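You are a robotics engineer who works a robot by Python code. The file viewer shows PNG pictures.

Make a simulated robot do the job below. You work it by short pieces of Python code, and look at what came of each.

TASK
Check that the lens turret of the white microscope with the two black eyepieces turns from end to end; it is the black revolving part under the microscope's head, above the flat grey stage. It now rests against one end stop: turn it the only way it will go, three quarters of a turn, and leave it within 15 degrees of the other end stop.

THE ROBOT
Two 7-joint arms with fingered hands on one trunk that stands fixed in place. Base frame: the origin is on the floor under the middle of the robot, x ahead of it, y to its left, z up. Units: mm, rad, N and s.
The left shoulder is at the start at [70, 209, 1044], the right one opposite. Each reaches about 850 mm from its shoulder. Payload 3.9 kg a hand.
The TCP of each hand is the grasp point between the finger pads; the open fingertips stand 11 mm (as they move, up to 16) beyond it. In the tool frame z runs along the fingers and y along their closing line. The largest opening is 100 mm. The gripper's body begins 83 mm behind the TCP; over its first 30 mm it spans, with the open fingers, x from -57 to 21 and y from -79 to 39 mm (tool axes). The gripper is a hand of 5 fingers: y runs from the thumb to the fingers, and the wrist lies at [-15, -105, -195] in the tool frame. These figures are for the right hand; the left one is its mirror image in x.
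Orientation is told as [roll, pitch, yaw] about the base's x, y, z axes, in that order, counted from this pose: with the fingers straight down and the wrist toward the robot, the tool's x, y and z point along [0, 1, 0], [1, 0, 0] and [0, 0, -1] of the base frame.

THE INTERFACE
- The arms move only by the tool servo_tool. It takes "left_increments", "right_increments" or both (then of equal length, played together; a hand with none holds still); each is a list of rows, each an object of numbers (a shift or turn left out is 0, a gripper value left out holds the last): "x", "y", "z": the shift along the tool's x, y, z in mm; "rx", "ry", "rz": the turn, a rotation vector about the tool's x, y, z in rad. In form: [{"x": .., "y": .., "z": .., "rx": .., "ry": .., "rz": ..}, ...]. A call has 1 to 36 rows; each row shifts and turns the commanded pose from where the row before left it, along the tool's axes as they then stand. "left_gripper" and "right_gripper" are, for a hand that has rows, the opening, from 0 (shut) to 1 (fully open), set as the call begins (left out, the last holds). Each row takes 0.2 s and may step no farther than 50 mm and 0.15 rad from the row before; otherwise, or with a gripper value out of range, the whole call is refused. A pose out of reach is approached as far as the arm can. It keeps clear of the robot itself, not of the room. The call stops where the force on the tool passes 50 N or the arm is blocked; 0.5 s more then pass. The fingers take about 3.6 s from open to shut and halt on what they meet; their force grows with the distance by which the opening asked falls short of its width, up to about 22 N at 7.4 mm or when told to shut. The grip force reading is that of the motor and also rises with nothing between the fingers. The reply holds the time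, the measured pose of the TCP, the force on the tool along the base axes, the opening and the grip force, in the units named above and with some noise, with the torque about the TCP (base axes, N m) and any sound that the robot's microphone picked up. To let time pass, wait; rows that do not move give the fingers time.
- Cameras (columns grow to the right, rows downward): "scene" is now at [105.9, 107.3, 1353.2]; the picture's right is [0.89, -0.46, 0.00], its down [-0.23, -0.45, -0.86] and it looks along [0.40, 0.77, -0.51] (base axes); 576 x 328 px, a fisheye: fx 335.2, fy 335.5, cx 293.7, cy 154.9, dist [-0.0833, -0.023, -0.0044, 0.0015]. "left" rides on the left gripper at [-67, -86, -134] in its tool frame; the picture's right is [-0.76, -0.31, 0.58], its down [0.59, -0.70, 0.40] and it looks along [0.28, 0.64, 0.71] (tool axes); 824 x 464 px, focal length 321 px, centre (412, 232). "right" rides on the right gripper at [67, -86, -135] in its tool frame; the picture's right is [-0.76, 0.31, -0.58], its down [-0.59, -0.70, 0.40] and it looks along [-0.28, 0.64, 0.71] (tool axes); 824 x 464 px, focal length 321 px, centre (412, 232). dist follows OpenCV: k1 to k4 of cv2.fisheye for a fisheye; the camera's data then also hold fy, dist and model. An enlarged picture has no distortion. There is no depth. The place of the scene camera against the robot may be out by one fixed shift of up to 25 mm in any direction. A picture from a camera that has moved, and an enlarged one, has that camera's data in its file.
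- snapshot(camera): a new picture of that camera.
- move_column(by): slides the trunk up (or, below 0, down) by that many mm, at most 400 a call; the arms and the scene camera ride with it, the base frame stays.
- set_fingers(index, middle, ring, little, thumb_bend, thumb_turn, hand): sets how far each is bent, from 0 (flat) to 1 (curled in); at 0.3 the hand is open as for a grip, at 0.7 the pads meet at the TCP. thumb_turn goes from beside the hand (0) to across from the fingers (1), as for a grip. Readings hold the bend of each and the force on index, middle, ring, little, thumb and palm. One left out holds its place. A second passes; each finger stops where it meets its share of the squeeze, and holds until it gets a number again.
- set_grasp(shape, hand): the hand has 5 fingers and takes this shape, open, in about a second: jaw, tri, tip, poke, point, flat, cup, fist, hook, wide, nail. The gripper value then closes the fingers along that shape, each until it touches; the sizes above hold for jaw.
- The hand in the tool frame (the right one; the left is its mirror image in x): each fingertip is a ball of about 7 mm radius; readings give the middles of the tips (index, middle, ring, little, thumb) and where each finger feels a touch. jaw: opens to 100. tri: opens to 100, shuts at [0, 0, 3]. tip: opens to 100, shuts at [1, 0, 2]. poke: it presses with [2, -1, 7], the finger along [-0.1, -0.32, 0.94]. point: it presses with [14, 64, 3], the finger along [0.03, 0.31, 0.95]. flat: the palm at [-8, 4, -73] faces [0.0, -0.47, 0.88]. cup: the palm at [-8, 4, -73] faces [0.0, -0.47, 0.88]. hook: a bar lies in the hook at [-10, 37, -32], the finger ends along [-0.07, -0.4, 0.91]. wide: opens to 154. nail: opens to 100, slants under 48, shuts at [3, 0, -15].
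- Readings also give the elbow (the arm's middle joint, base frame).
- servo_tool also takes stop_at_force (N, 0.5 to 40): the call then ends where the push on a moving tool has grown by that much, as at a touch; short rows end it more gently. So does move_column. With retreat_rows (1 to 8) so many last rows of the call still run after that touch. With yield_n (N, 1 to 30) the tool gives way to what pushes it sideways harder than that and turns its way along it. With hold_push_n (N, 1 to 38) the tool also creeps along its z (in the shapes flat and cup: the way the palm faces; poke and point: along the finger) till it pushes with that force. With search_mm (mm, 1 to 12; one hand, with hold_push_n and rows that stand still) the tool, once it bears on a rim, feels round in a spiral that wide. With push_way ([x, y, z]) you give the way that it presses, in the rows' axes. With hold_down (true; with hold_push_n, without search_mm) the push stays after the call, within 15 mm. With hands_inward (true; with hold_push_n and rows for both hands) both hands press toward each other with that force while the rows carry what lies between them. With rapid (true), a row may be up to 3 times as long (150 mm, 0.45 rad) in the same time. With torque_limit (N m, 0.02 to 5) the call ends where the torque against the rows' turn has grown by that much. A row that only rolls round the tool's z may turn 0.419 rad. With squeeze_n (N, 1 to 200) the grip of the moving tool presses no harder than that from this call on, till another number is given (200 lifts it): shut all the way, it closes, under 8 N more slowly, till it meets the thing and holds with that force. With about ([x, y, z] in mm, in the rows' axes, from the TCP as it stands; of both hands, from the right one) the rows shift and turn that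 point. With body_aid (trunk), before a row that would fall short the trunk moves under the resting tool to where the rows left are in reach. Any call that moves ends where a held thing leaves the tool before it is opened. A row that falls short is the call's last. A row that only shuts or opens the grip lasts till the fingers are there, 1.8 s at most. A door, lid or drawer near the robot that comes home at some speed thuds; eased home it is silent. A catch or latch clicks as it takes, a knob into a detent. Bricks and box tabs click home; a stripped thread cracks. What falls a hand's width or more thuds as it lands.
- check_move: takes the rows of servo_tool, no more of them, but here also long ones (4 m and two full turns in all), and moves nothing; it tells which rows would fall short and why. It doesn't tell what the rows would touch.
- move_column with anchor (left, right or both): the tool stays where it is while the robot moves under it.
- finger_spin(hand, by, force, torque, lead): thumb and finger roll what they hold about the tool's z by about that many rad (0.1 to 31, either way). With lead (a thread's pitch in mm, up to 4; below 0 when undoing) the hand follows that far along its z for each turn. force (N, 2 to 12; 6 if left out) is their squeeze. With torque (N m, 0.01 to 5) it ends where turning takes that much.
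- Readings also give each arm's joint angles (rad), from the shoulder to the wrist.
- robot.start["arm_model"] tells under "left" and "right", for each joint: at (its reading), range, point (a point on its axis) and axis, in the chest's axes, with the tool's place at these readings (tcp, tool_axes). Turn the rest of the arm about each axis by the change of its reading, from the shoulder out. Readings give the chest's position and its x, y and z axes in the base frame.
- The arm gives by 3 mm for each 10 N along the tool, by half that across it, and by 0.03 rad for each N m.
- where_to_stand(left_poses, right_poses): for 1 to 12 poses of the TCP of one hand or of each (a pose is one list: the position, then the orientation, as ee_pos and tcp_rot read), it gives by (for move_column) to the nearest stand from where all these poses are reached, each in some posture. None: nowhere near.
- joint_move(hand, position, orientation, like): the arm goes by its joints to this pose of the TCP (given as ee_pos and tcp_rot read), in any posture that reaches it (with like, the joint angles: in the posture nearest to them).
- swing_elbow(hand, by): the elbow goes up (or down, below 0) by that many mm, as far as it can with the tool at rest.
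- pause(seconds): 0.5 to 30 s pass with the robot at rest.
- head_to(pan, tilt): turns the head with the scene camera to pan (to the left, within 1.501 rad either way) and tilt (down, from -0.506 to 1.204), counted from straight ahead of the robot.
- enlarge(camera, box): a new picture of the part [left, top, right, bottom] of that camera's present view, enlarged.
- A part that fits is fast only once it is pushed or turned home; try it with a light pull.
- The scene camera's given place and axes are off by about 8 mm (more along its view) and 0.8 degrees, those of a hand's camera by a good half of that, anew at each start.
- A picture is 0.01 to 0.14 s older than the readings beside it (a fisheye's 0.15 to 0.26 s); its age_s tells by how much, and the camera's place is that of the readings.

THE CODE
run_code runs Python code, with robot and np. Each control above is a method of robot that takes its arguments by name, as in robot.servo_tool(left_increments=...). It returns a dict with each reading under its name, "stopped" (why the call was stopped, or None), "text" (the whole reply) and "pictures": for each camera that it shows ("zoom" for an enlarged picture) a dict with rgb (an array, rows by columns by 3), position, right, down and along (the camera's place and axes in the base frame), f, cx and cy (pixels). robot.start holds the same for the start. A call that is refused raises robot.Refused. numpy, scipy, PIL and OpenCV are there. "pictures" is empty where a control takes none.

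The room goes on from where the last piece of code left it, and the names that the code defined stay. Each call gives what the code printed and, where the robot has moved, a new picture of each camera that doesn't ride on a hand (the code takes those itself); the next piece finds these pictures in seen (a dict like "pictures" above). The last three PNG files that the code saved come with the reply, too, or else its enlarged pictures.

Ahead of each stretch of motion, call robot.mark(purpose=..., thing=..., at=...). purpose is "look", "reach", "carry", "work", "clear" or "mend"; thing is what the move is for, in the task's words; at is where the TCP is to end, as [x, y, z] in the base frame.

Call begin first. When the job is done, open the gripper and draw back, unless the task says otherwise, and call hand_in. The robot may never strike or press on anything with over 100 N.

Request:
begin()

```text
The code runs in /workdir/runs/start0.
t: 0.0
left_ee_pos: [309.7, 628.2, 1032.2]
left_tcp_rot: [-0.001, 0.0, -0.002]
left_force: [0.0, 0.6, 1.0]
left_ft_torque: [0.01, -0.02, 0.03]
left_grip_width: 100.0
left_finger_force: 0.0
left_shape: jaw
left_bend: [0.3, 0.3, 0.3, 0.3, 0.3, 0.98]
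left_finger forces: [0.0, 0.0, 0.0, 0.1, 0.0, 0.0]
left_fingertips: [[-5.9, 54.9, 0.2], [10.9, 57.3, 3.4], [28.2, 58.1, 0.6], [42.7, 54.3, -21.5], [0.1, -57.4, 3.0]]
left_joint angles: [2.368, 0.25, -1.656, 1.55, -2.368, 1.983, 0.681]
left_elbow: [257.0, 309.4, 1239.7]
right_ee_pos: [416.9, 119.3, 1013.3]
right_tcp_rot: [-0.001, -0.001, 0.656]
right_force: [-0.3, -0.1, 0.2]
right_ft_torque: [0.01, 0.01, -0.01]
right_grip_width: 100.0
right_finger_force: 0.0
right_shape: jaw
right_bend: [0.3, 0.3, 0.3, 0.3, 0.3, 0.98]
right_finger forces: [0.0, 0.0, 0.0, 0.0, 0.1, 0.0]
right_fingertips: [[5.9, 55.2, -0.3], [-11.6, 56.6, 3.4], [-27.5, 57.2, -0.4], [-43.2, 53.3, -20.6], [0.1, -57.8, 3.0]]
right_joint angles: [2.697, 0.246, 1.056, 1.936, 1.902, 0.833, -2.539]
right_elbow: [204.4, -251.6, 1294.8]
trunk travel left (down, up): [-685.0, 155.0]
chest position: [1.3, -0.2, 1043.6]
chest axes: [[1.0, 0.0, 0.0], [0.0, 1.0, 0.0], [0.0, 0.0, 1.0]]
head pan, tilt: [1.091, 0.529]
at 0 s; pictures: scene
```

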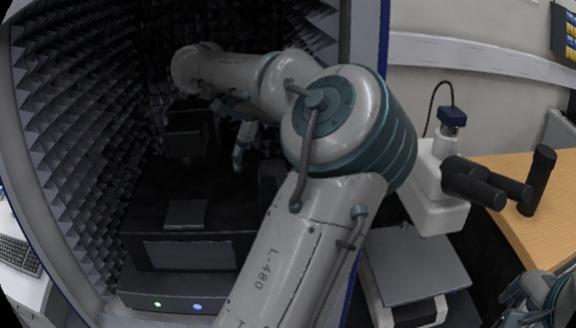

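```python
from PIL import Image
import json
print(robot.start.keys())
print(robot.start['arm_model'])
def save(p,name,scale=1):
    im=Image.fromarray(np.asarray(p['rgb']).astype('uint8'))
    if scale!=1: im=im.resize((int(im.width*scale),int(im.height*scale)),Image.LANCZOS)
    im.save(name)
def info(p): return {k:v for k,v in p.items() if k!='rgb'}
rl=robot.snapshot(camera='left'); rr=robot.snapshot(camera='right')
z=robot.enlarge(camera='scene',box=[330,80,576,328])
save(rl['pictures']['left'],'l.png');save(rr['pictures']['right'],'r.png');save(z['pictures']['zoom'],'z.png')
print(info(rl['pictures']['left']),info(rr['pictures']['right']),info(z['pictures']['zoom']),info(robot.start['pictures']['scene']))
```

```text
dict_keys(['stopped', 'text', 't', 'left_ee_pos', 'left_tcp_rot', 'left_force', 'left_ft_torque', 'left_grip_width', 'left_finger_force', 'left_shape', 'left_bend', 'left_finger forces', 'left_fingertips', 'left_joint angles', 'left_elbow', 'right_ee_pos', 'right_tcp_rot', 'right_force', 'right_ft_torque', 'right_grip_width', 'right_finger_force', 'right_shape', 'right_bend', 'right_finger forces', 'right_fingertips', 'right_joint angles', 'right_elbow', 'trunk travel left (down, up)', 'chest position', 'chest axes', 'head pan, tilt', 'pictures', 'arm_model'])
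{'left': {'at': [2.36771, 0.24976, -1.65597, 1.54915, -2.36859, 1.98252, 0.67998], 'range': [[-1.15192, 2.96706], [-0.40143, 2.56563], [-2.56563, 2.56563], [0.03491, 2.51327], [-2.86234, 2.86234], [-2.86234, 2.86234], [-3.00197, 3.00197]], 'point': [[70.0, 139.5, 0.0], [70.0, 208.7, 0.0], [128.5, 230.1, 59.9], [258.2, 308.6, 196.2], [254.9, 420.0, 205.9], [204.9, 642.3, 182.6], [238.0, 642.3, 138.7]], 'axis': [[0.0, -1.0, 0.0], [-0.7153, 0.0, 0.6989], [-0.6772, -0.2472, -0.6931], [-0.698, -0.0824, 0.7114], [0.2182, -0.9706, 0.1017], [-0.7359, -0.6733, 0.0714], [-0.602, -0.0003, 0.7985]], 'slides': [False, False, False, False, False, False, False], 'tcp': [310.1, 627.4, -12.3], 'tool_axes': [[0.0, 1.0, 0.0004], [1.0, 0.0, 0.0002], [0.0002, 0.0004, -1.0]]}, 'right': {'at': [2.69723, 0.24539, 1.05592, 1.93574, 1.90189, 0.83339, -2.53998], 'range': [[-1.15192, 2.96706], [-0.40143, 2.56563], [-2.56563, 2.56563], [0.03491, 2.51327], [-2.86234, 2.86234], [-2.86234, 2.86234], [-3.00197, 3.00197]], 'point': [[70.0, -139.5, 0.0], [70.0, -208.8, 0.0], [106.0, -229.8, 75.7], [206.0, -253.7, 251.7], [261.1, -157.1, 240.0], [341.6, 43.4, 164.0], [367.9, 63.6, 120.1]], 'axis': [[0.0, -1.0, 0.0], [0.9029, 0.0, -0.4298], [0.4169, -0.2429, 0.8759], [-0.7345, 0.4776, 0.4821], [0.3514, 0.8754, -0.332], [-0.5065, 0.5114, -0.6942], [0.4775, 0.3674, -0.7981]], 'slides': [False, False, False, False, False, False, False], 'tcp': [416.0, 119.6, -30.9], 'tool_axes': [[-0.6095, 0.7928, 0.0003], [0.7928, 0.6095, 0.0008], [0.0005, 0.0008, -1.0]]}}
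{'position': array([ 224.6,  560.2, 1166.6]), 'right': array([-0.3068, -0.7572, -0.5766]), 'down': array([-0.7029,  0.5888, -0.3991]), 'along': array([ 0.6417,  0.2829, -0.7129]), 'f': 320.6, 'cx': 412.0, 'cy': 232.0, 'age_s': 0.074} {'position': array([ 306.5,  120. , 1147.2]), 'right': array([ 0.7049, -0.4135,  0.5762]), 'down': array([-0.1978, -0.8948, -0.4003]), 'along': array([ 0.6811,  0.1682, -0.7126]), 'f': 320.6, 'cx': 412.0, 'cy': 232.0, 'age_s': 0.071} {'position': array([ 105.9,  107.3, 1353.2]), 'right': array([ 0.8871, -0.4616,  0.    ]), 'down': array([-0.2332, -0.4481, -0.863 ]), 'along': array([ 0.3984,  0.7656, -0.5052]), 'f': 228.8, 'cx': 85.2, 'cy': 85.2, 'age_s': 0.178} {'position': array([ 105.9,  107.3, 1353.2]), 'right': array([ 0.8871, -0.4616,  0.    ]), 'down': array([-0.2332, -0.4481, -0.863 ]), 'along': array([ 0.3984,  0.7656, -0.5052]), 'f': 335.2, 'cx': 293.7, 'cy': 154.9, 'fy': 335.5, 'dist': array([-0.0833, -0.023 , -0.0044,  0.0015]), 'model': 'fisheye', 'age_s': 0.178}
at 0 s; pictures: l.png, r.png, z.png
```

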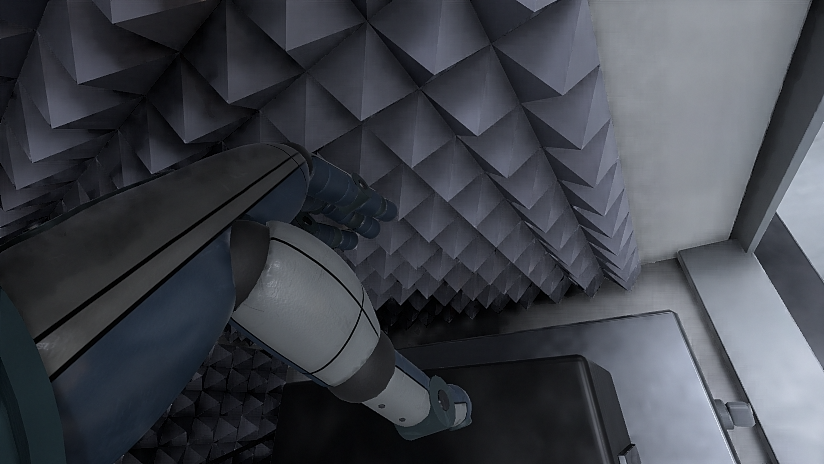

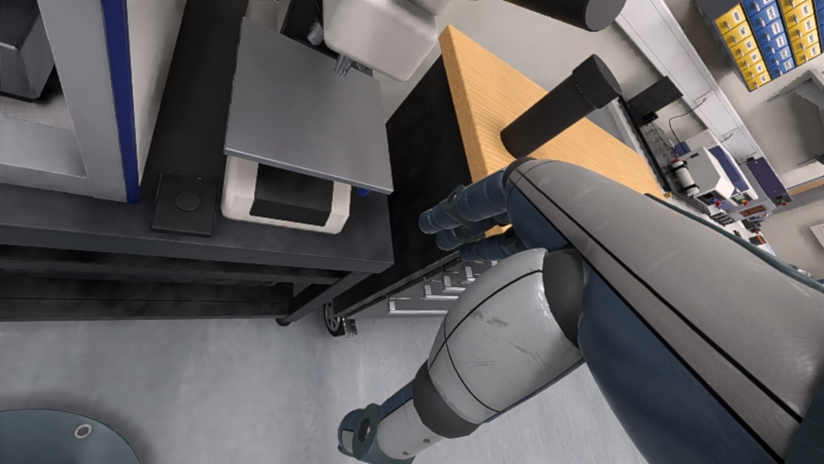

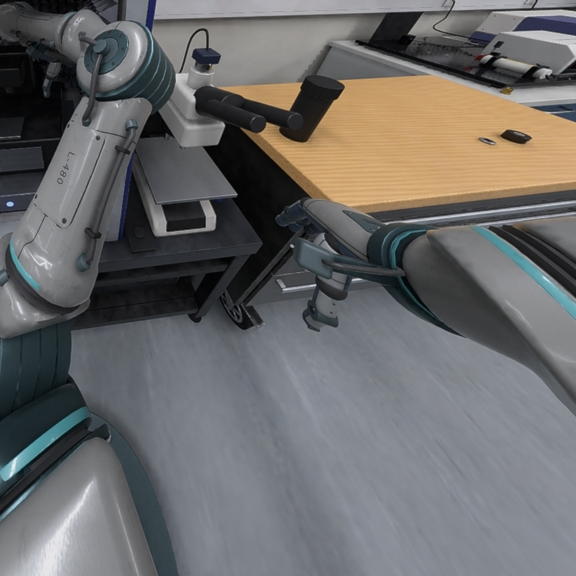

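```python
z1=robot.enlarge(camera='right',box=[240,0,460,130])['pictures']['zoom']
z2=robot.enlarge(camera='scene',box=[370,130,500,260])['pictures']['zoom']
z3=robot.enlarge(camera='scene',box=[350,210,480,328])['pictures']['zoom']
save(z1,'z1.png');save(z2,'z2.png',1.5);save(z3,'z3.png',1.5)
for q in (z1,z2,z3): print(info(q),q['rgb'].shape)
R0=rr['pictures']['right']
```

```text
{'position': array([ 306.5,  120. , 1147.2]), 'right': array([ 0.7049, -0.4135,  0.5762]), 'down': array([-0.1978, -0.8948, -0.4003]), 'along': array([ 0.6811,  0.1682, -0.7126]), 'f': 1144.3, 'cx': 633.3, 'cy': 828.1, 'age_s': 0.071} (464, 824, 3)
{'position': array([ 105.9,  107.3, 1353.2]), 'right': array([ 0.8871, -0.4616,  0.    ]), 'down': array([-0.2332, -0.4481, -0.863 ]), 'along': array([ 0.3984,  0.7656, -0.5052]), 'f': 1027.3, 'cx': -239.8, 'cy': 126.7, 'age_s': 0.178} (576, 576, 3)
{'position': array([ 105.9,  107.3, 1353.2]), 'right': array([ 0.8871, -0.4616,  0.    ]), 'down': array([-0.2332, -0.4481, -0.863 ]), 'along': array([ 0.3984,  0.7656, -0.5052]), 'f': 959.3, 'cx': -165.2, 'cy': -136.7, 'age_s': 0.178} (576, 576, 3)
at 0 s; pictures: z1.png, z2.png, z3.png
```

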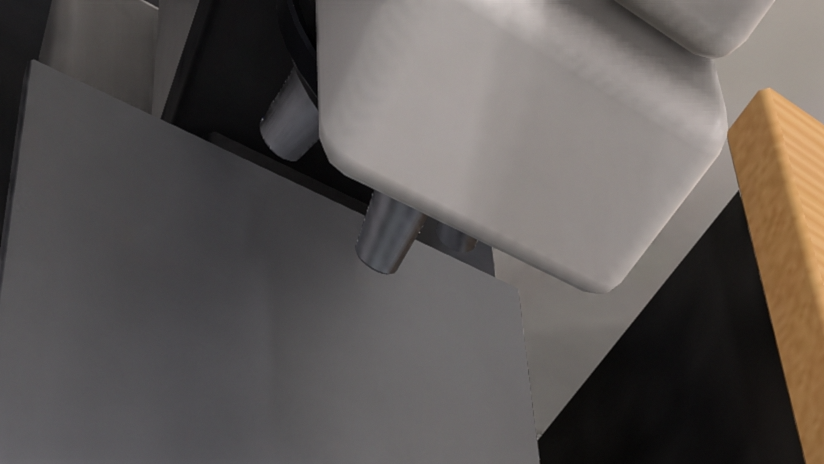

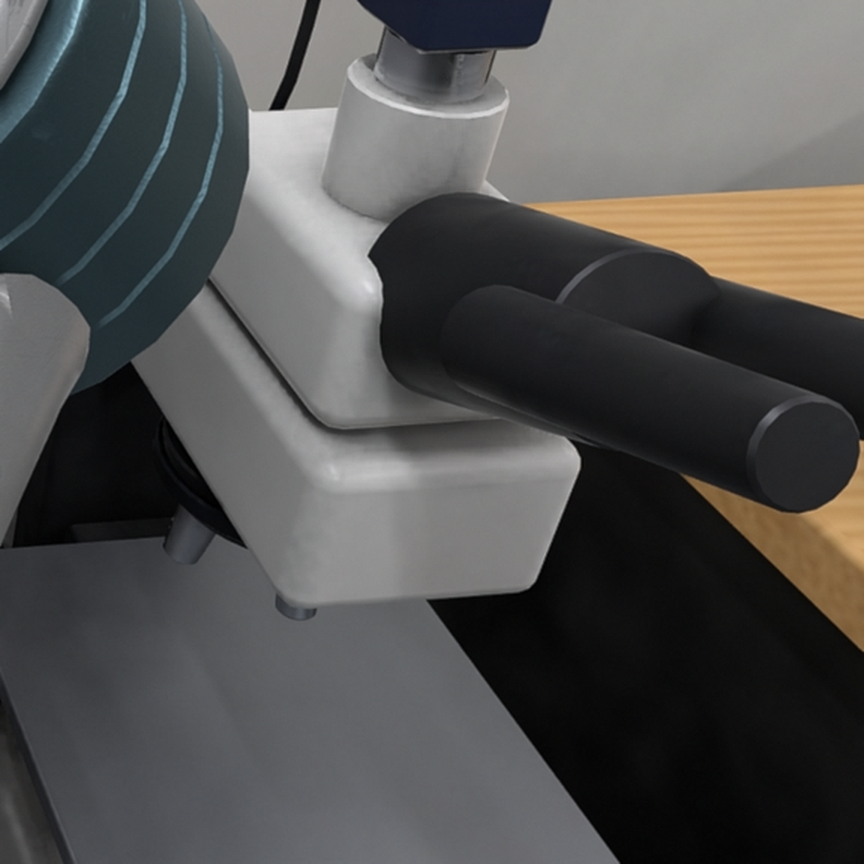

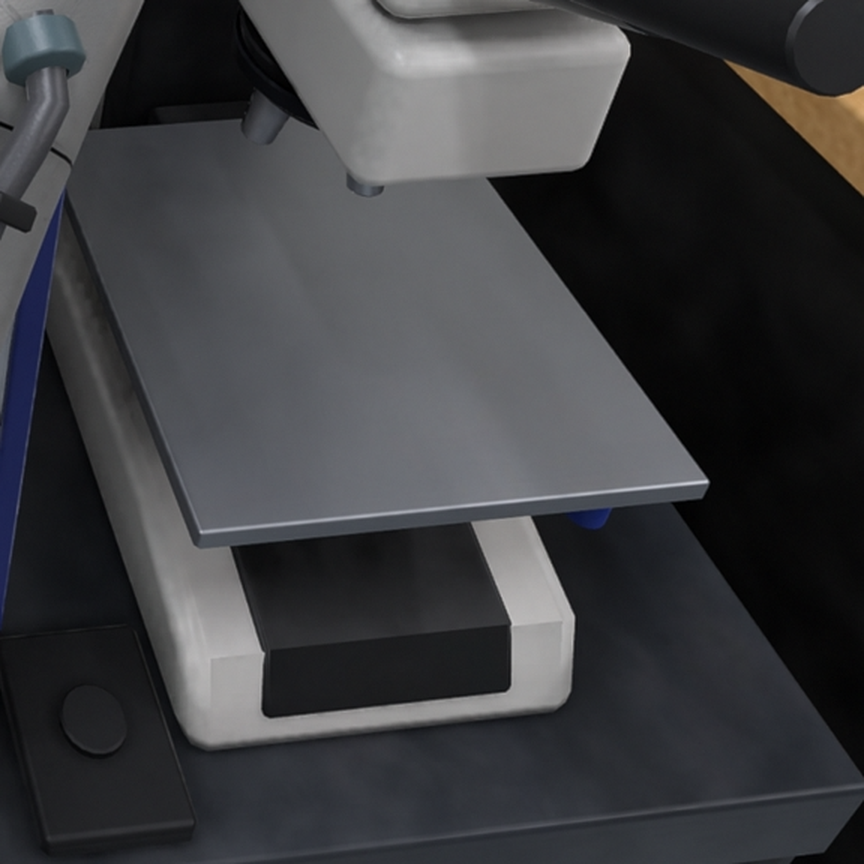

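```python
np.set_printoptions(precision=2,suppress=True,linewidth=150)
def ray(p,u,v):
    d=np.array(p['along'])+np.array(p['right'])*(u-p['cx'])/p['f']+np.array(p['down'])*(v-p['cy'])/p['f']
    return np.array(p['position'],float),d/np.linalg.norm(d)
def tri(*obs):
    A=np.zeros((3,3));b=np.zeros(3);rs=[]
    for p,u,v in obs:
        o,d=ray(p,u,v);M=np.eye(3)-np.outer(d,d);A+=M;b+=M@o;rs.append((o,M))
    X=np.linalg.solve(A,b)
    return X,[round(float(np.linalg.norm(M@(X-o))),1) for o,M in rs]
def proj(p,X):
    d=np.asarray(X)-p['position'];zz=d@p['along']
    return np.stack([p['cx']+p['f']*(d@p['right'])/zz,p['cy']+p['f']*(d@p['down'])/zz],-1)
def onz(p,u,v,zz):
    o,d=ray(p,u,v);return o+d*(zz-o[2])/d[2]
Z0=z['pictures']['zoom']
k=1/1.5
print('stage FL',tri((z3,198*k,533*k),(R0,224,148)))
print('stage FR',tri((z3,708*k,483*k),(R0,393,190)))
print('obj L',tri((z2,182*k,553*k),(z1,283,143)))
print('obj F',tri((z2,296*k,612*k),(z1,377,260)))
print('head FL bottom',tri((z2,288*k,603*k),(z1,333,163)))
print('head FR bottom',tri((z2,533*k,589*k),(z1,607,292)))
print('head FR top',tri((z2,578*k,450*k),(z1,724,135)))
print('base FL',tri((z3,205*k,750*k),(R0,225,217)))
print('base FR',tri((z3,568*k,716*k),(R0,339,233)))
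print('table FR',tri((Z0,262,243),(R0,393,262)))
print('wood FL',tri((Z0,325,214),(R0,487,185)))
print('cyl top',tri((Z0,324,82),(R0,608,74)))
print('cyl bot',tri((Z0,294,134),(R0,512,142)))
print('eye R',tri((Z0,296,121),(R0,606,8)))
print('blue bottom',tri((Z0,116,240),(R0,133,203)))
```

```text
stage FL (array([403.84, 319.18, 849.62]), [4.1, 4.1])
stage FR (array([533.44, 226.35, 907.82]), [1.7, 1.7])
obj L (array([513.76, 416.35, 914.44]), [1.5, 1.5])
obj F (array([525.43, 369.67, 918.49]), [1.5, 1.5])
head FL bottom (array([476.48, 342.8 , 969.89]), [1.2, 1.2])
head FR bottom (array([536.31, 300.67, 984.47]), [0.5, 0.5])
head FR top (array([ 552.03,  311.99, 1027.71]), [2.3, 2.3])
base FL (array([420.39, 304.28, 713.51]), [6.1, 6.1])
base FR (array([546.46, 237.64, 744.91]), [8.0, 8.0])
table FR (array([536.86, 157.31, 847.69]), [6.5, 6.5])
wood FL (array([ 366.02,  123.04, 1124.05]), [14.0, 14.0])
cyl top (array([ 846.33,  274.02, 1076.11]), [5.1, 5.1])
cyl bot (array([799.08, 262.73, 935.41]), [7.5, 7.5])
eye R (array([ 503.  ,  201.83, 1135.4 ]), [3.8, 3.8])
blue bottom (array([339.59, 368.6 , 655.97]), [5.4, 5.4])
at 0 s; pictures: none, as the robot has not moved
```

```python
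for zz in (840,860,880):
    print(zz)
    print(' scene',[onz(z3,u*k,v*k,zz)[:2] for u,v in [(198,533),(708,483),(487,179),(65,195),(90,130),(243,121)]])
    print(' right',[onz(R0,u,v,zz)[:2] for u,v in [(224,148),(393,190)]],[onz(z1,u,v,zz)[:2] for u,v in [(518,288),(31,60)]])
robot.mark(purpose='look',thing='lens turret',at=list(robot.start['right_ee_pos']))
r=robot.head_to(pan=0.55,tilt=0.55)
print(r['text'])
a1=robot.enlarge(camera='scene',box=[140,20,420,300])['pictures']['zoom']
a2=robot.enlarge(camera='scene',box=[190,90,330,230])['pictures']['zoom']
save(a1,'a1.png',1.5);save(a2,'a2.png',1.5)
print(info(a1),info(a2))
```

```text
840
 scene [array([405.65, 319.96]), array([595.77, 244.13]), array([656.52, 393.57]), array([468.46, 479.69]), array([507.33, 509.13]), array([580.57, 478.33])]
 right [array([410.32, 329.58]), array([600.84, 257.13])] [array([677.98, 453.86]), array([488.57, 525.58])]
860
 scene [array([393.97, 311.67]), array([576.68, 238.8 ]), array([635.06, 382.41]), array([454.33, 465.18]), array([491.69, 493.47]), array([562.07, 463.87])]
 right [array([403.56, 315.94]), array([581.68, 248.2 ])] [array([653.79, 432.12]), array([476.72, 499.18])]
880
 scene [array([382.29, 303.38]), array([557.59, 233.47]), array([613.6 , 371.26]), array([440.2 , 450.66]), array([476.04, 477.81]), array([543.57, 449.41])]
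 right [array([396.8 , 302.29]), array([562.51, 239.27])] [array([629.61, 410.39]), array([464.87, 472.77])]
t: 1.4
left_ee_pos: [309.7, 628.2, 1032.2]
left_tcp_rot: [-0.001, 0.0, -0.002]
left_force: [0.1, 0.9, -0.1]
left_ft_torque: [-0.01, -0.04, 0.0]
left_grip_width: 100.0
left_finger_force: 0.1
left_shape: jaw
left_bend: [0.3, 0.3, 0.3, 0.3, 0.3, 0.98]
left_finger forces: [0.1, 0.1, 0.0, 0.0, 0.0, 0.0]
left_fingertips: [[-5.9, 54.9, 0.2], [10.9, 57.3, 3.4], [28.2, 58.1, 0.6], [42.7, 54.3, -21.5], [0.1, -57.4, 3.0]]
left_joint angles: [2.368, 0.25, -1.656, 1.55, -2.368, 1.983, 0.681]
left_elbow: [257.0, 309.4, 1239.7]
right_ee_pos: [416.9, 119.3, 1013.3]
right_tcp_rot: [-0.001, -0.001, 0.656]
right_force: [0.0, 0.4, 0.5]
right_ft_torque: [0.01, 0.01, 0.0]
right_grip_width: 100.0
right_finger_force: 0.0
right_shape: jaw
right_bend: [0.3, 0.3, 0.3, 0.3, 0.3, 0.98]
right_finger forces: [0.1, 0.0, 0.0, 0.1, 0.1, 0.1]
right_fingertips: [[5.9, 55.2, -0.3], [-11.6, 56.6, 3.4], [-27.5, 57.2, -0.4], [-43.2, 53.3, -20.6], [0.1, -57.8, 3.0]]
right_joint angles: [2.697, 0.246, 1.056, 1.936, 1.902, 0.833, -2.539]
right_elbow: [204.4, -251.6, 1294.8]
trunk travel left (down, up): [-685.0, 155.0]
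chest position: [1.3, -0.2, 1043.6]
chest axes: [[1.0, 0.0, 0.0], [0.0, 1.0, 0.0], [0.0, 0.0, 1.0]]
head pan, tilt: [0.55, 0.55]
{'position': array([ 152.3,   62.8, 1350.7]), 'right': array([ 0.52, -0.85,  0.  ]), 'down': array([-0.45, -0.27, -0.85]), 'along': array([ 0.73,  0.45, -0.52]), 'f': 568.4, 'cx': 321.6, 'cy': 275.1, 'age_s': 0.176} {'position': array([ 152.3,   62.8, 1350.7]), 'right': array([ 0.52, -0.85,  0.  ]), 'down': array([-0.45, -0.27, -0.85]), 'along': array([ 0.73,  0.45, -0.52]), 'f': 1297.0, 'cx': 429.8, 'cy': 265.8, 'age_s': 0.176}
at 1 s; pictures: scene, a1.png, a2.png
```

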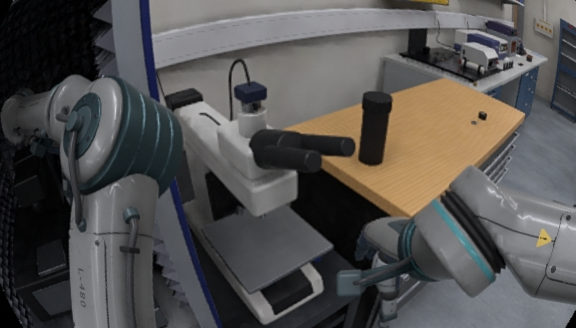

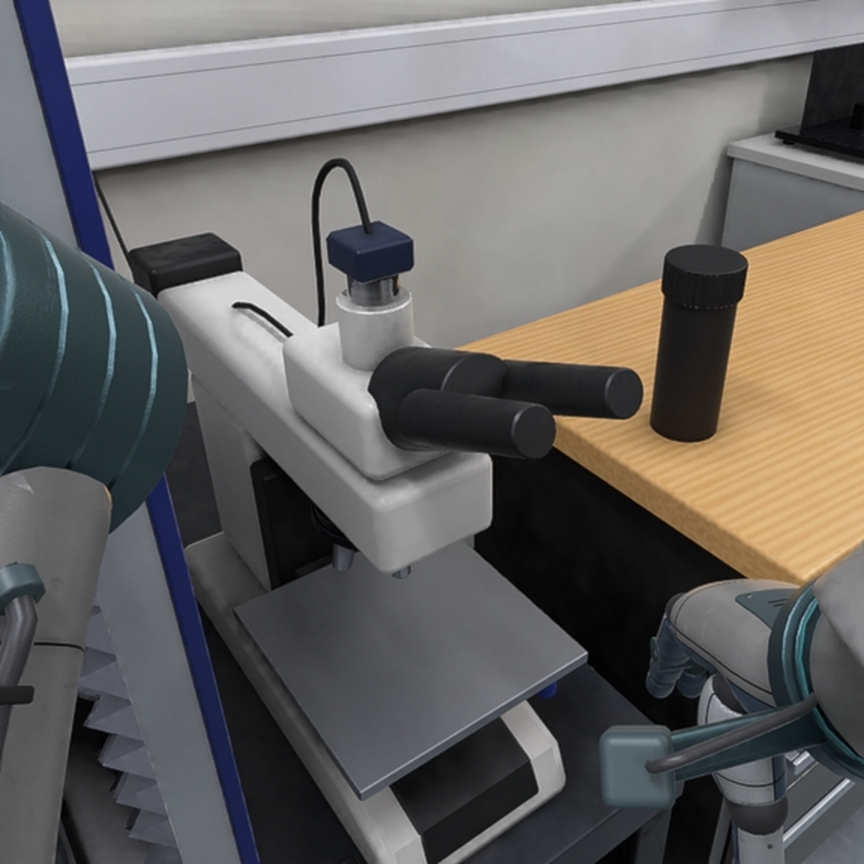

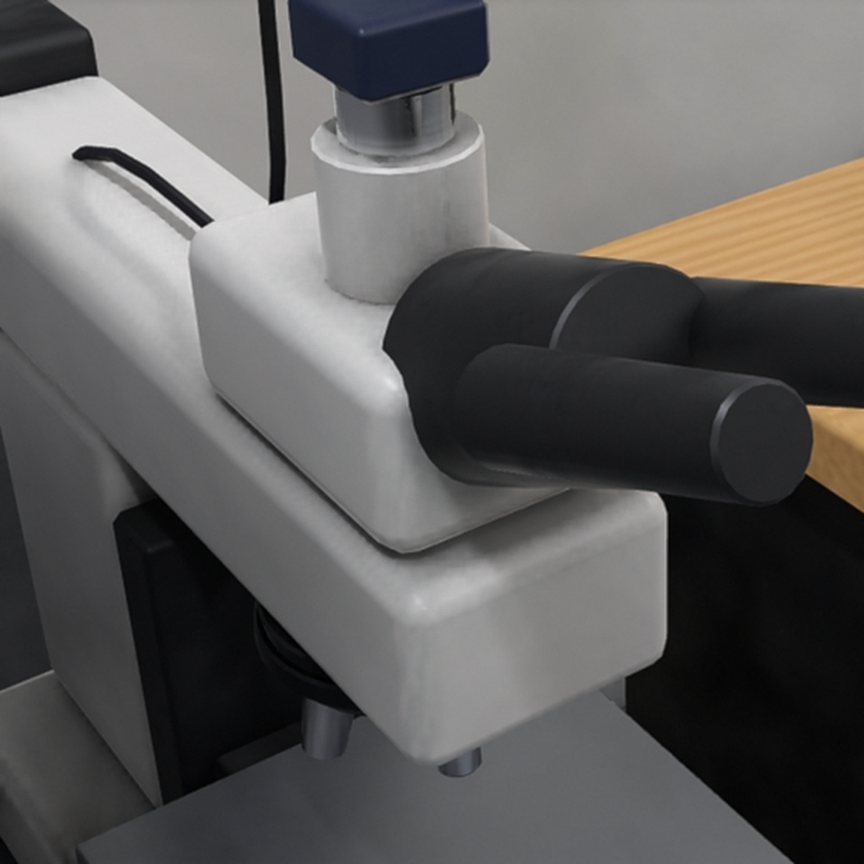

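```python
def T(name,*obs):
    X,e=tri(*obs); X2,e2=tri(*obs[:2]); print(name,X,e,'| scene only',X2,e2); return X
T('stage FL',(a1,360*k,790*k),(z3,198*k,533*k),(R0,224,148))
T('stage FR',(a1,587*k,652*k),(z3,708*k,483*k),(R0,393,190))
T('stage BL',(a1,235*k,607*k),(z1,31,60))
T('obj L',(a2,323*k,748*k),(z2,182*k,553*k),(z1,283,143))
T('obj F',(a2,460*k,766*k),(z2,296*k,610*k),(z1,377,260))
T('head FLb',(a2,428*k,764*k),(z2,288*k,603*k),(z1,333,163))
T('head FRb',(a2,662*k,656*k),(z2,533*k,589*k),(z1,607,292))
T('eye L',(a2,765*k,441*k),(z2,806*k,455*k))
T('eye R',(a1,625*k,393*k),(Z0,296,121),(R0,606,8))
T('cyl top',(a1,706*k,260*k),(Z0,324,82),(R0,608,74))
T('cyl bot',(a1,684*k,424*k),(Z0,294,134),(R0,512,142))
a3=robot.enlarge(camera='scene',box=[200,170,290,260])['pictures']['zoom']
def gam(p,name,g=0.5,scale=1):
    a=(np.asarray(p['rgb'])/255.)**g*255
    save({'rgb':a},name,scale)
gam(a3,'a3.png',0.55,1.5)
z4=robot.enlarge(camera='right',box=[270,0,400,85])['pictures']['zoom'];gam(z4,'z4.png',0.55)
a4=robot.enlarge(camera='scene',box=[0,0,328,328])['pictures']['zoom'];gam(a4,'a4.png',0.7,1.5)
```

```text
stage FL [402.7  314.9  852.94] [4.5, 4.0, 5.3] | scene only [433.41 339.69 792.93] [0.3, 0.3]
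stage FR [546.65 227.39 895.59] [7.2, 3.7, 4.5] | scene only [635.25 254.99 798.12] [0.4, 0.4]
stage BL [470.97 487.31 868.57] [0.6, 0.6] | scene only [470.97 487.31 868.57] [0.6, 0.6]
obj L [511.3  411.65 917.13] [3.4, 2.9, 1.8] | scene only [548.42 443.33 873.65] [0.9, 0.9]
obj F [523.97 365.89 920.82] [4.1, 3.2, 1.6] | scene only [572.81 400.15 866.7 ] [1.0, 1.0]
head FLb [474.5  338.08 972.6 ] [4.3, 3.4, 1.5] | scene only [520.41 371.21 921.54] [0.8, 0.8]
head FRb [536.44 298.03 985.25] [4.6, 2.2, 2.5] | scene only [585.52 322.23 942.02] [0.9, 0.9]
eye L [ 470.26  227.31 1121.37] [0.4, 0.4] | scene only [ 470.26  227.31 1121.37] [0.4, 0.4]
eye R [ 504.45  199.93 1135.02] [4.5, 1.9, 5.9] | scene only [ 523.68  202.67 1125.17] [1.2, 1.2]
cyl top [ 854.4   272.37 1074.32] [7.2, 1.6, 8.7] | scene only [ 936.05  288.52 1043.96] [0.9, 0.9]
cyl bot [820.46 263.36 925.42] [9.6, 3.2, 12.4] | scene only [908.99 279.22 873.56] [1.6, 1.6]
at 1 s; pictures: a3.png, z4.png, a4.png
```

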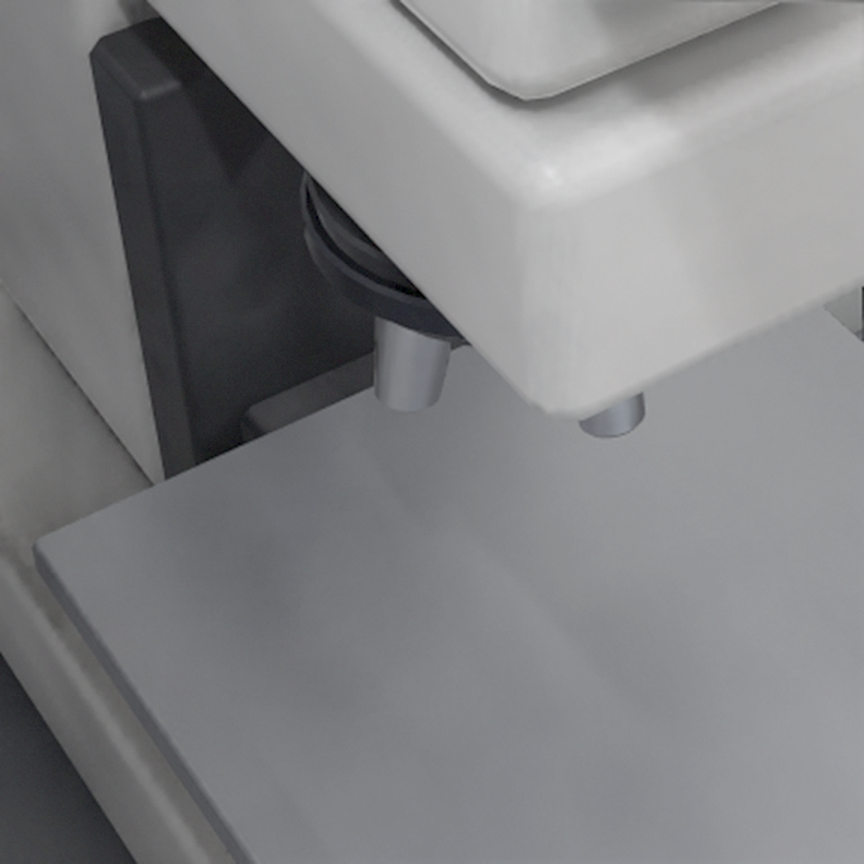

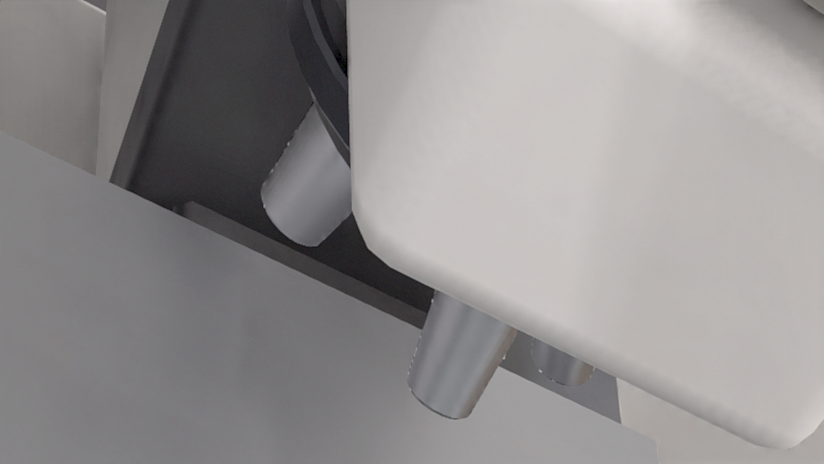

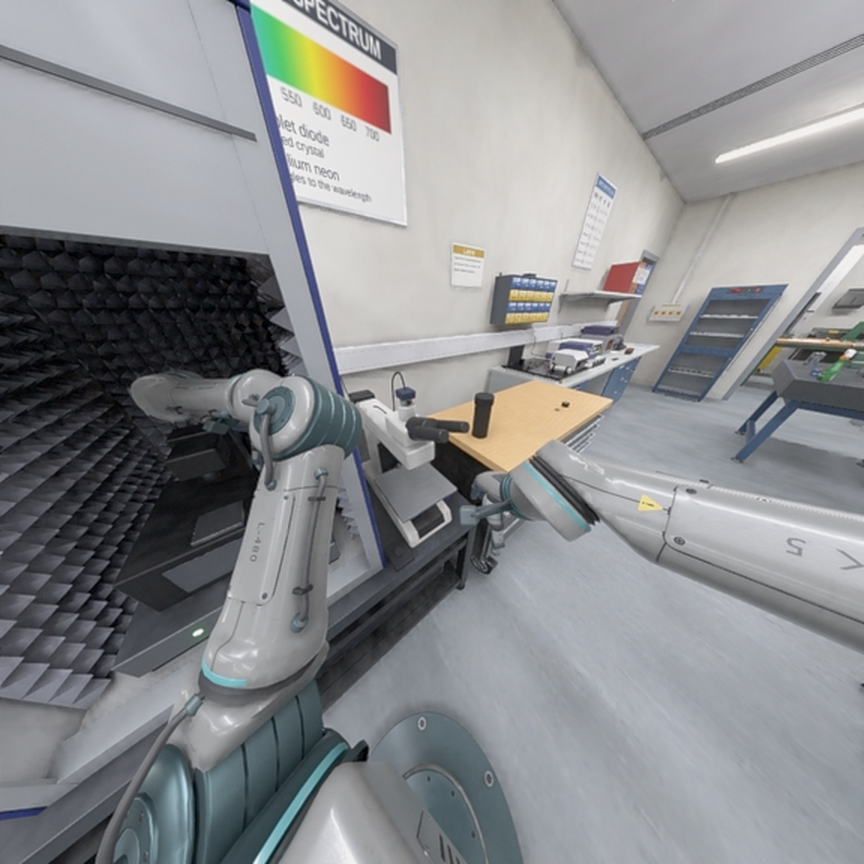

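```python
from scipy.spatial.transform import Rotation as Rot
B0=np.array([[0,1,0],[1,0,0],[0,0,-1.]]).T
def Rof(rpy): return Rot.from_euler('xyz',rpy).as_matrix()@B0
def rpyof(R): return Rot.from_matrix(R@B0.T).as_euler('xyz')
def pose(r): return np.array(r['right_ee_pos'],float),Rof(r['right_tcp_rot'])
def show(r):
    print('\n'.join(l for l in r['text'].split('\n') if not l.startswith('left_') and not l.startswith('chest axes') and not l.startswith('head') and not l.startswith('trunk travel')))
for zz in (870,900): print('wood',zz,[onz(a1,u*k,v*k,zz) for u,v in [(803,585),(560,422)]], onz(R0,487,170,zz), onz(R0,449,26,zz))
robot.mark(purpose='reach',thing='lens turret',at=[500,290,840])
r=robot.set_fingers(index=0,middle=1,ring=1,little=1,thumb_bend=0.7,thumb_turn=0.2,hand='right')
show(r)
p=robot.snapshot(camera='right')['pictures']['right'];save(p,'r.png')
h=robot.enlarge(camera='scene',box=[300,160,468,328])['pictures']['zoom'];gam(h,'h.png',0.7,1.5)
```

```text
wood 870 [array([728.32, 111.37, 870.  ]), array([846.94, 392.84, 870.  ])] [796.35 255.45 870.  ] [940.57 615.7  870.  ]
wood 900 [array([692.37, 108.34, 900.  ]), array([803.59, 372.25, 900.  ])] [743.33 240.79 900.  ] [871.94 562.05 900.  ]
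t: 2.6
right_ee_pos: [416.9, 119.3, 1013.3]
right_tcp_rot: [-0.001, 0.0, 0.656]
right_force: [0.2, -0.7, 0.2]
right_mean force: [-0.23, 0.21, -0.07]
right_ft_torque: [-0.02, -0.03, 0.01]
right_grip_width: 77.1
right_finger_force: 0.1
right_shape: fingers
right_bend: [0.17, 0.66, 0.58, 0.63, 0.73, 0.76]
right_finger forces: [0.0, 0.1, 0.0, 0.1, 0.0, 0.1]
right_fingertips: [[10.3, 72.8, -8.7], [-10.4, 13.6, 0.5], [-28.8, 18.5, 3.0], [-44.8, 17.7, -11.7], [35.9, -15.0, 0.8]]
right_joint angles: [2.697, 0.246, 1.056, 1.936, 1.902, 0.833, -2.539]
right_elbow: [204.4, -251.6, 1294.8]
chest position: [1.3, -0.2, 1043.6]
at 3 s; pictures: scene, r.png, h.png
```

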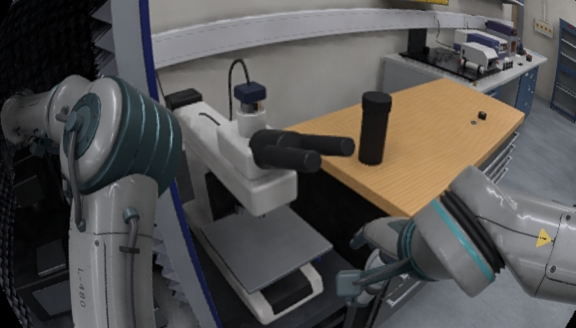

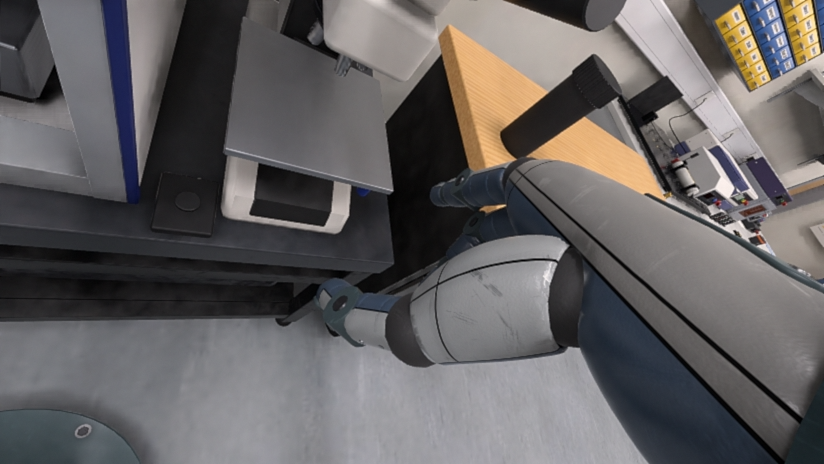

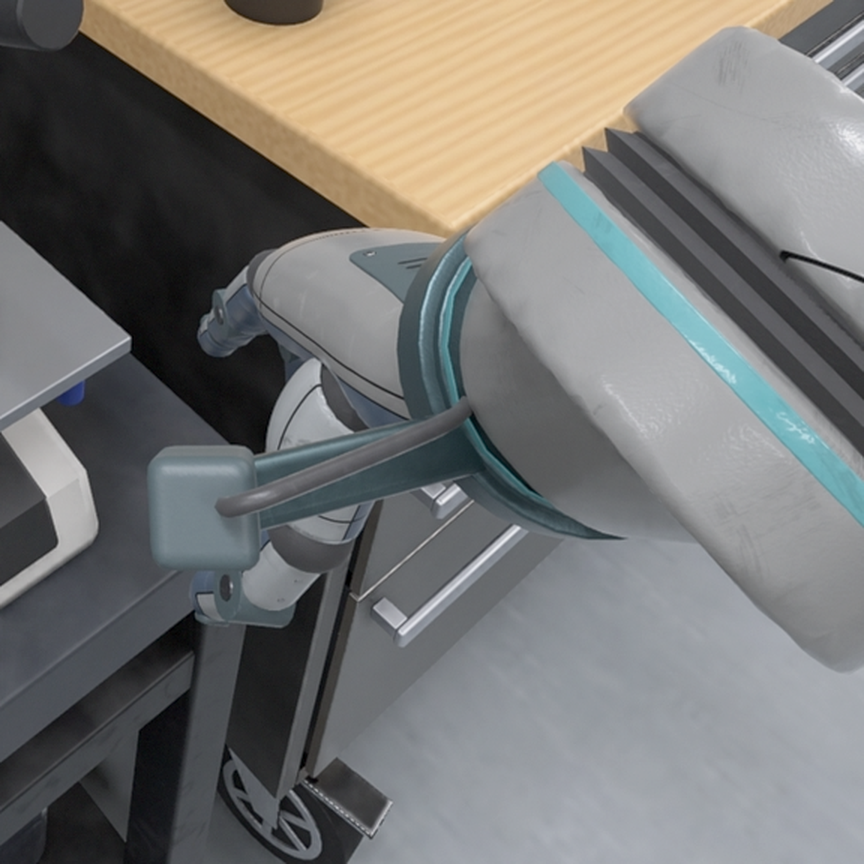

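```python
def rows_from(P0,R0_,poses):
    rows=[];P,R=P0,R0_
    for Pn,Rn in poses:
        d=R.T@(Pn-P);w=Rot.from_matrix(R.T@Rn).as_rotvec()
        rows.append(dict(x=float(d[0]),y=float(d[1]),z=float(d[2]),rx=float(w[0]),ry=float(w[1]),rz=float(w[2])))
        P,R=Pn,Rn
    return rows
def interp(P0,Ra,P1,Rb,n,smooth=True):
    w=Rot.from_matrix(Ra.T@Rb).as_rotvec();out=[]
    for i in range(1,n+1):
        s=i/n
        if smooth: s=s*s*(3-2*s)
        out.append((P0+(P1-P0)*s,Ra@Rot.from_rotvec(w*s).as_matrix()))
    return out
yaw=np.radians(68.5)
V=np.array([np.cos(yaw),np.sin(yaw),0]);U=np.array([V[1],-V[0],0])
P,R=pose(r)
R1=Rof([0,-np.radians(25),np.radians(66)])
tip=np.array([575,428,895.])-200*V+0*U
P1=tip-R1@np.array([14,100,-40.])
print(P1,'wrist',P1+R1@[-15,-105,-195],'cam',P1+R1@[67,-86,-135])
rows=rows_from(P,R,interp(P,R,P1,R1,14))
c=robot.check_move(right_increments=rows);print(c['text'])
# enclosure post
for zz in (620,660): print('post',onz(R0,137,203,zz),onz(Z0,118,240,zz))
```

```text
[484.5  168.87 816.49] wrist [425.98   0.55 948.84] cam [368.39  72.8  902.49]
every row is in reach
right fingertips at the last pose, as now bent (base frame): [[500.0, 231.0, 855.0], [498.0, 178.0, 821.0], [518.0, 175.0, 820.0], [529.0, 162.0, 834.0], [445.0, 172.0, 809.0]]
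post [348.99 391.94 620.  ] [353.51 374.07 620.  ]
post [345.77 371.3  660.  ] [340.   359.52 660.  ]
at 3 s; pictures: scene
```

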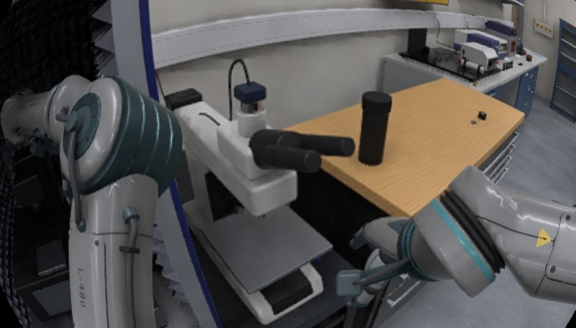

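```python
robot.mark(purpose='reach',thing='lens turret',at=[float(x) for x in P1])
r=robot.servo_tool(right_increments=rows);show(r)
p1=robot.snapshot(camera='right')['pictures']['right'];save(p1,'r.png')
print(info(p1)); c=proj(p1,[575,428,900]);print(c)
b1=robot.enlarge(camera='right',box=[int(c[0]-140),int(c[1]-80),int(c[0]+140),int(c[1]+80)])['pictures']['zoom'];gam(b1,'b1.png',0.7,1.5);print(info(b1))
```

```text
t: 5.9
right_ee_pos: [483.7, 169.4, 816.9]
right_tcp_rot: [0.003, -0.432, 1.145]
right_force: [0.5, -0.2, -0.4]
right_ft_torque: [0.0, -0.02, 0.02]
right_grip_width: 96.5
right_finger_force: 0.0
right_shape: fingers
right_bend: [0.0, 1.0, 0.96, 0.94, 0.43, 0.24]
right_finger forces: [0.0, 0.0, 0.0, 0.0, 0.1, 0.0]
right_fingertips: [[12.3, 92.4, -28.9], [-8.8, -19.0, -44.4], [-23.2, -23.7, -40.6], [-32.4, -19.1, -42.5], [79.3, 4.5, -37.8]]
right_joint angles: [1.799, 0.386, 1.072, 1.857, 0.281, 0.26, -1.765]
right_elbow: [342.6, -290.9, 1090.2]
right joints allow a turn about the tool's z of: [6.283, -4.189]
chest position: [1.3, -0.2, 1043.2]
{'position': array([367.9,  74.6, 904.2]), 'right': array([ 0.71, -0.28,  0.65]), 'down': array([ 0.34, -0.67, -0.66]), 'along': array([ 0.62,  0.69, -0.38]), 'f': 320.6, 'cx': 412.0, 'cy': 232.0, 'age_s': 0.084}
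[450.29  91.04]
{'position': array([367.9,  74.6, 904.2]), 'right': array([ 0.71, -0.28,  0.65]), 'down': array([ 0.34, -0.67, -0.66]), 'along': array([ 0.62,  0.69, -0.38]), 'f': 929.8, 'cx': 301.8, 'cy': 640.9, 'age_s': 0.084}
at 6 s; pictures: scene, r.png, b1.png
```

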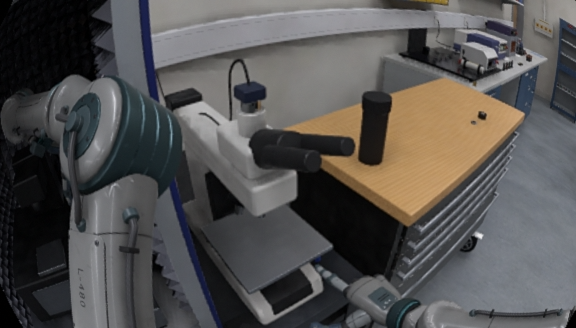

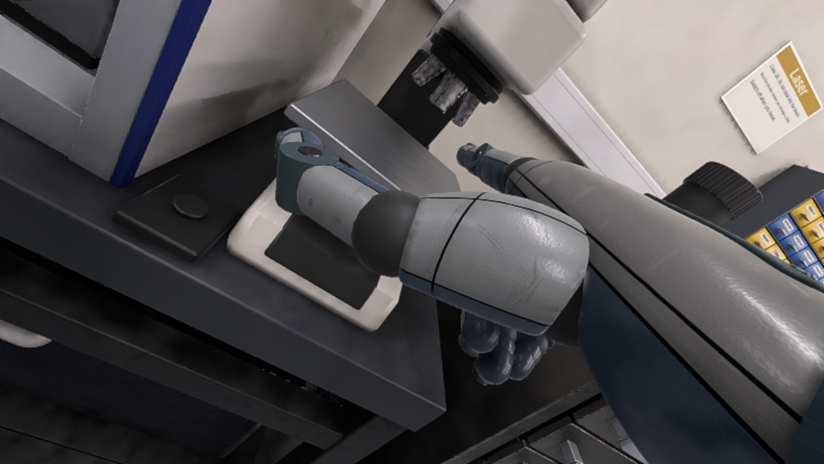

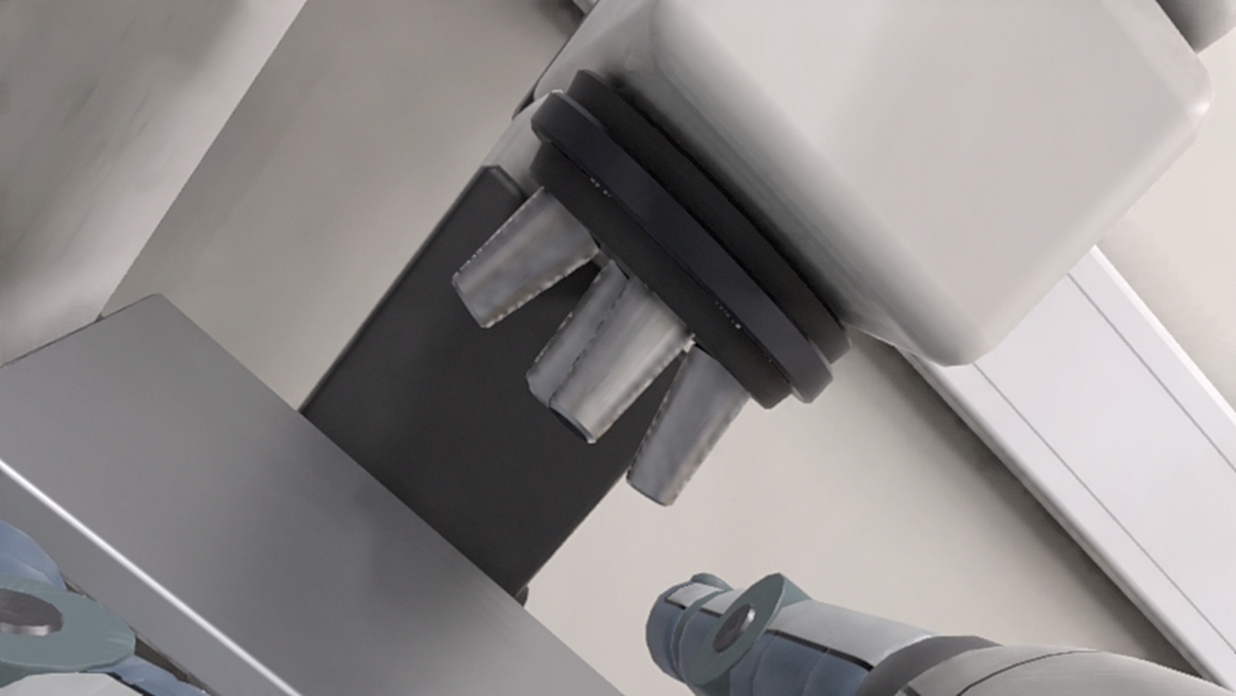

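```python
import cv2
def level(p,target,f=2500,W=1100,H=800):
    o=np.array(p['position'],float);a=np.array(target,float)-o;a/=np.linalg.norm(a)
    rt=np.cross(a,[0,0,1]);rt/=np.linalg.norm(rt);dn=np.cross(a,rt)
    q=dict(position=o,along=a,right=rt,down=dn,f=f,cx=W/2,cy=H/2)
    uu,vv=np.meshgrid(np.arange(W)+.5,np.arange(H)+.5)
    D=a+rt*((uu-W/2)/f)[...,None]+dn*((vv-H/2)/f)[...,None]
    m=(proj(p,o+D*100)-.5).astype('float32')
    q['rgb']=cv2.remap(np.asarray(p['rgb']).astype('uint8'),m[...,0],m[...,1],cv2.INTER_CUBIC)
    return q
b2=robot.enlarge(camera='right',box=[370,20,550,135])['pictures']['zoom']
def T2(n,*o):
    X,e=tri(*o);print(n,X,e);return X
oL=T2('objL',(b1,469*k,303*k),(z4,292,219))
oF=T2('objF',(b1,573*k,424*k),(z4,440,398))
oR=T2('objR',(b1,650*k,493*k),(z4,562,364))
T2('stageFL',(p1,291,104),(R0,224,148))
T2('stageBL',(b1,159*k,294*k),(z1,31,60))
T2('post',(p1,127,187),(R0,137,203))
T2('headFRb',(b1,962*k,363*k),(z1,607,292))
C=(oL+oR)/2;print(C)
L1=level(b2,C+[0,0,25],f=3200);gam(L1,'L1.png',0.7)
s1=robot.enlarge(camera='scene',box=[230,180,420,328])['pictures']['zoom'];gam(s1,'s1.png',0.7,1.5)
```

```text
objL [546.88 460.51 880.53] [1.8, 1.8]
objF [568.63 414.27 878.35] [2.2, 2.2]
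objR [615.55 434.61 876.72] [2.4, 2.4]
stageFL [422.8  350.38 809.68] [2.1, 2.1]
stageBL [507.62 563.07 811.8 ] [2.1, 2.1]
post [349.45 378.42 647.8 ] [2.8, 2.8]
headFRb [590.07 341.49 946.98] [1.6, 1.6]
[581.21 447.56 878.62]
at 6 s; pictures: L1.png, s1.png
```

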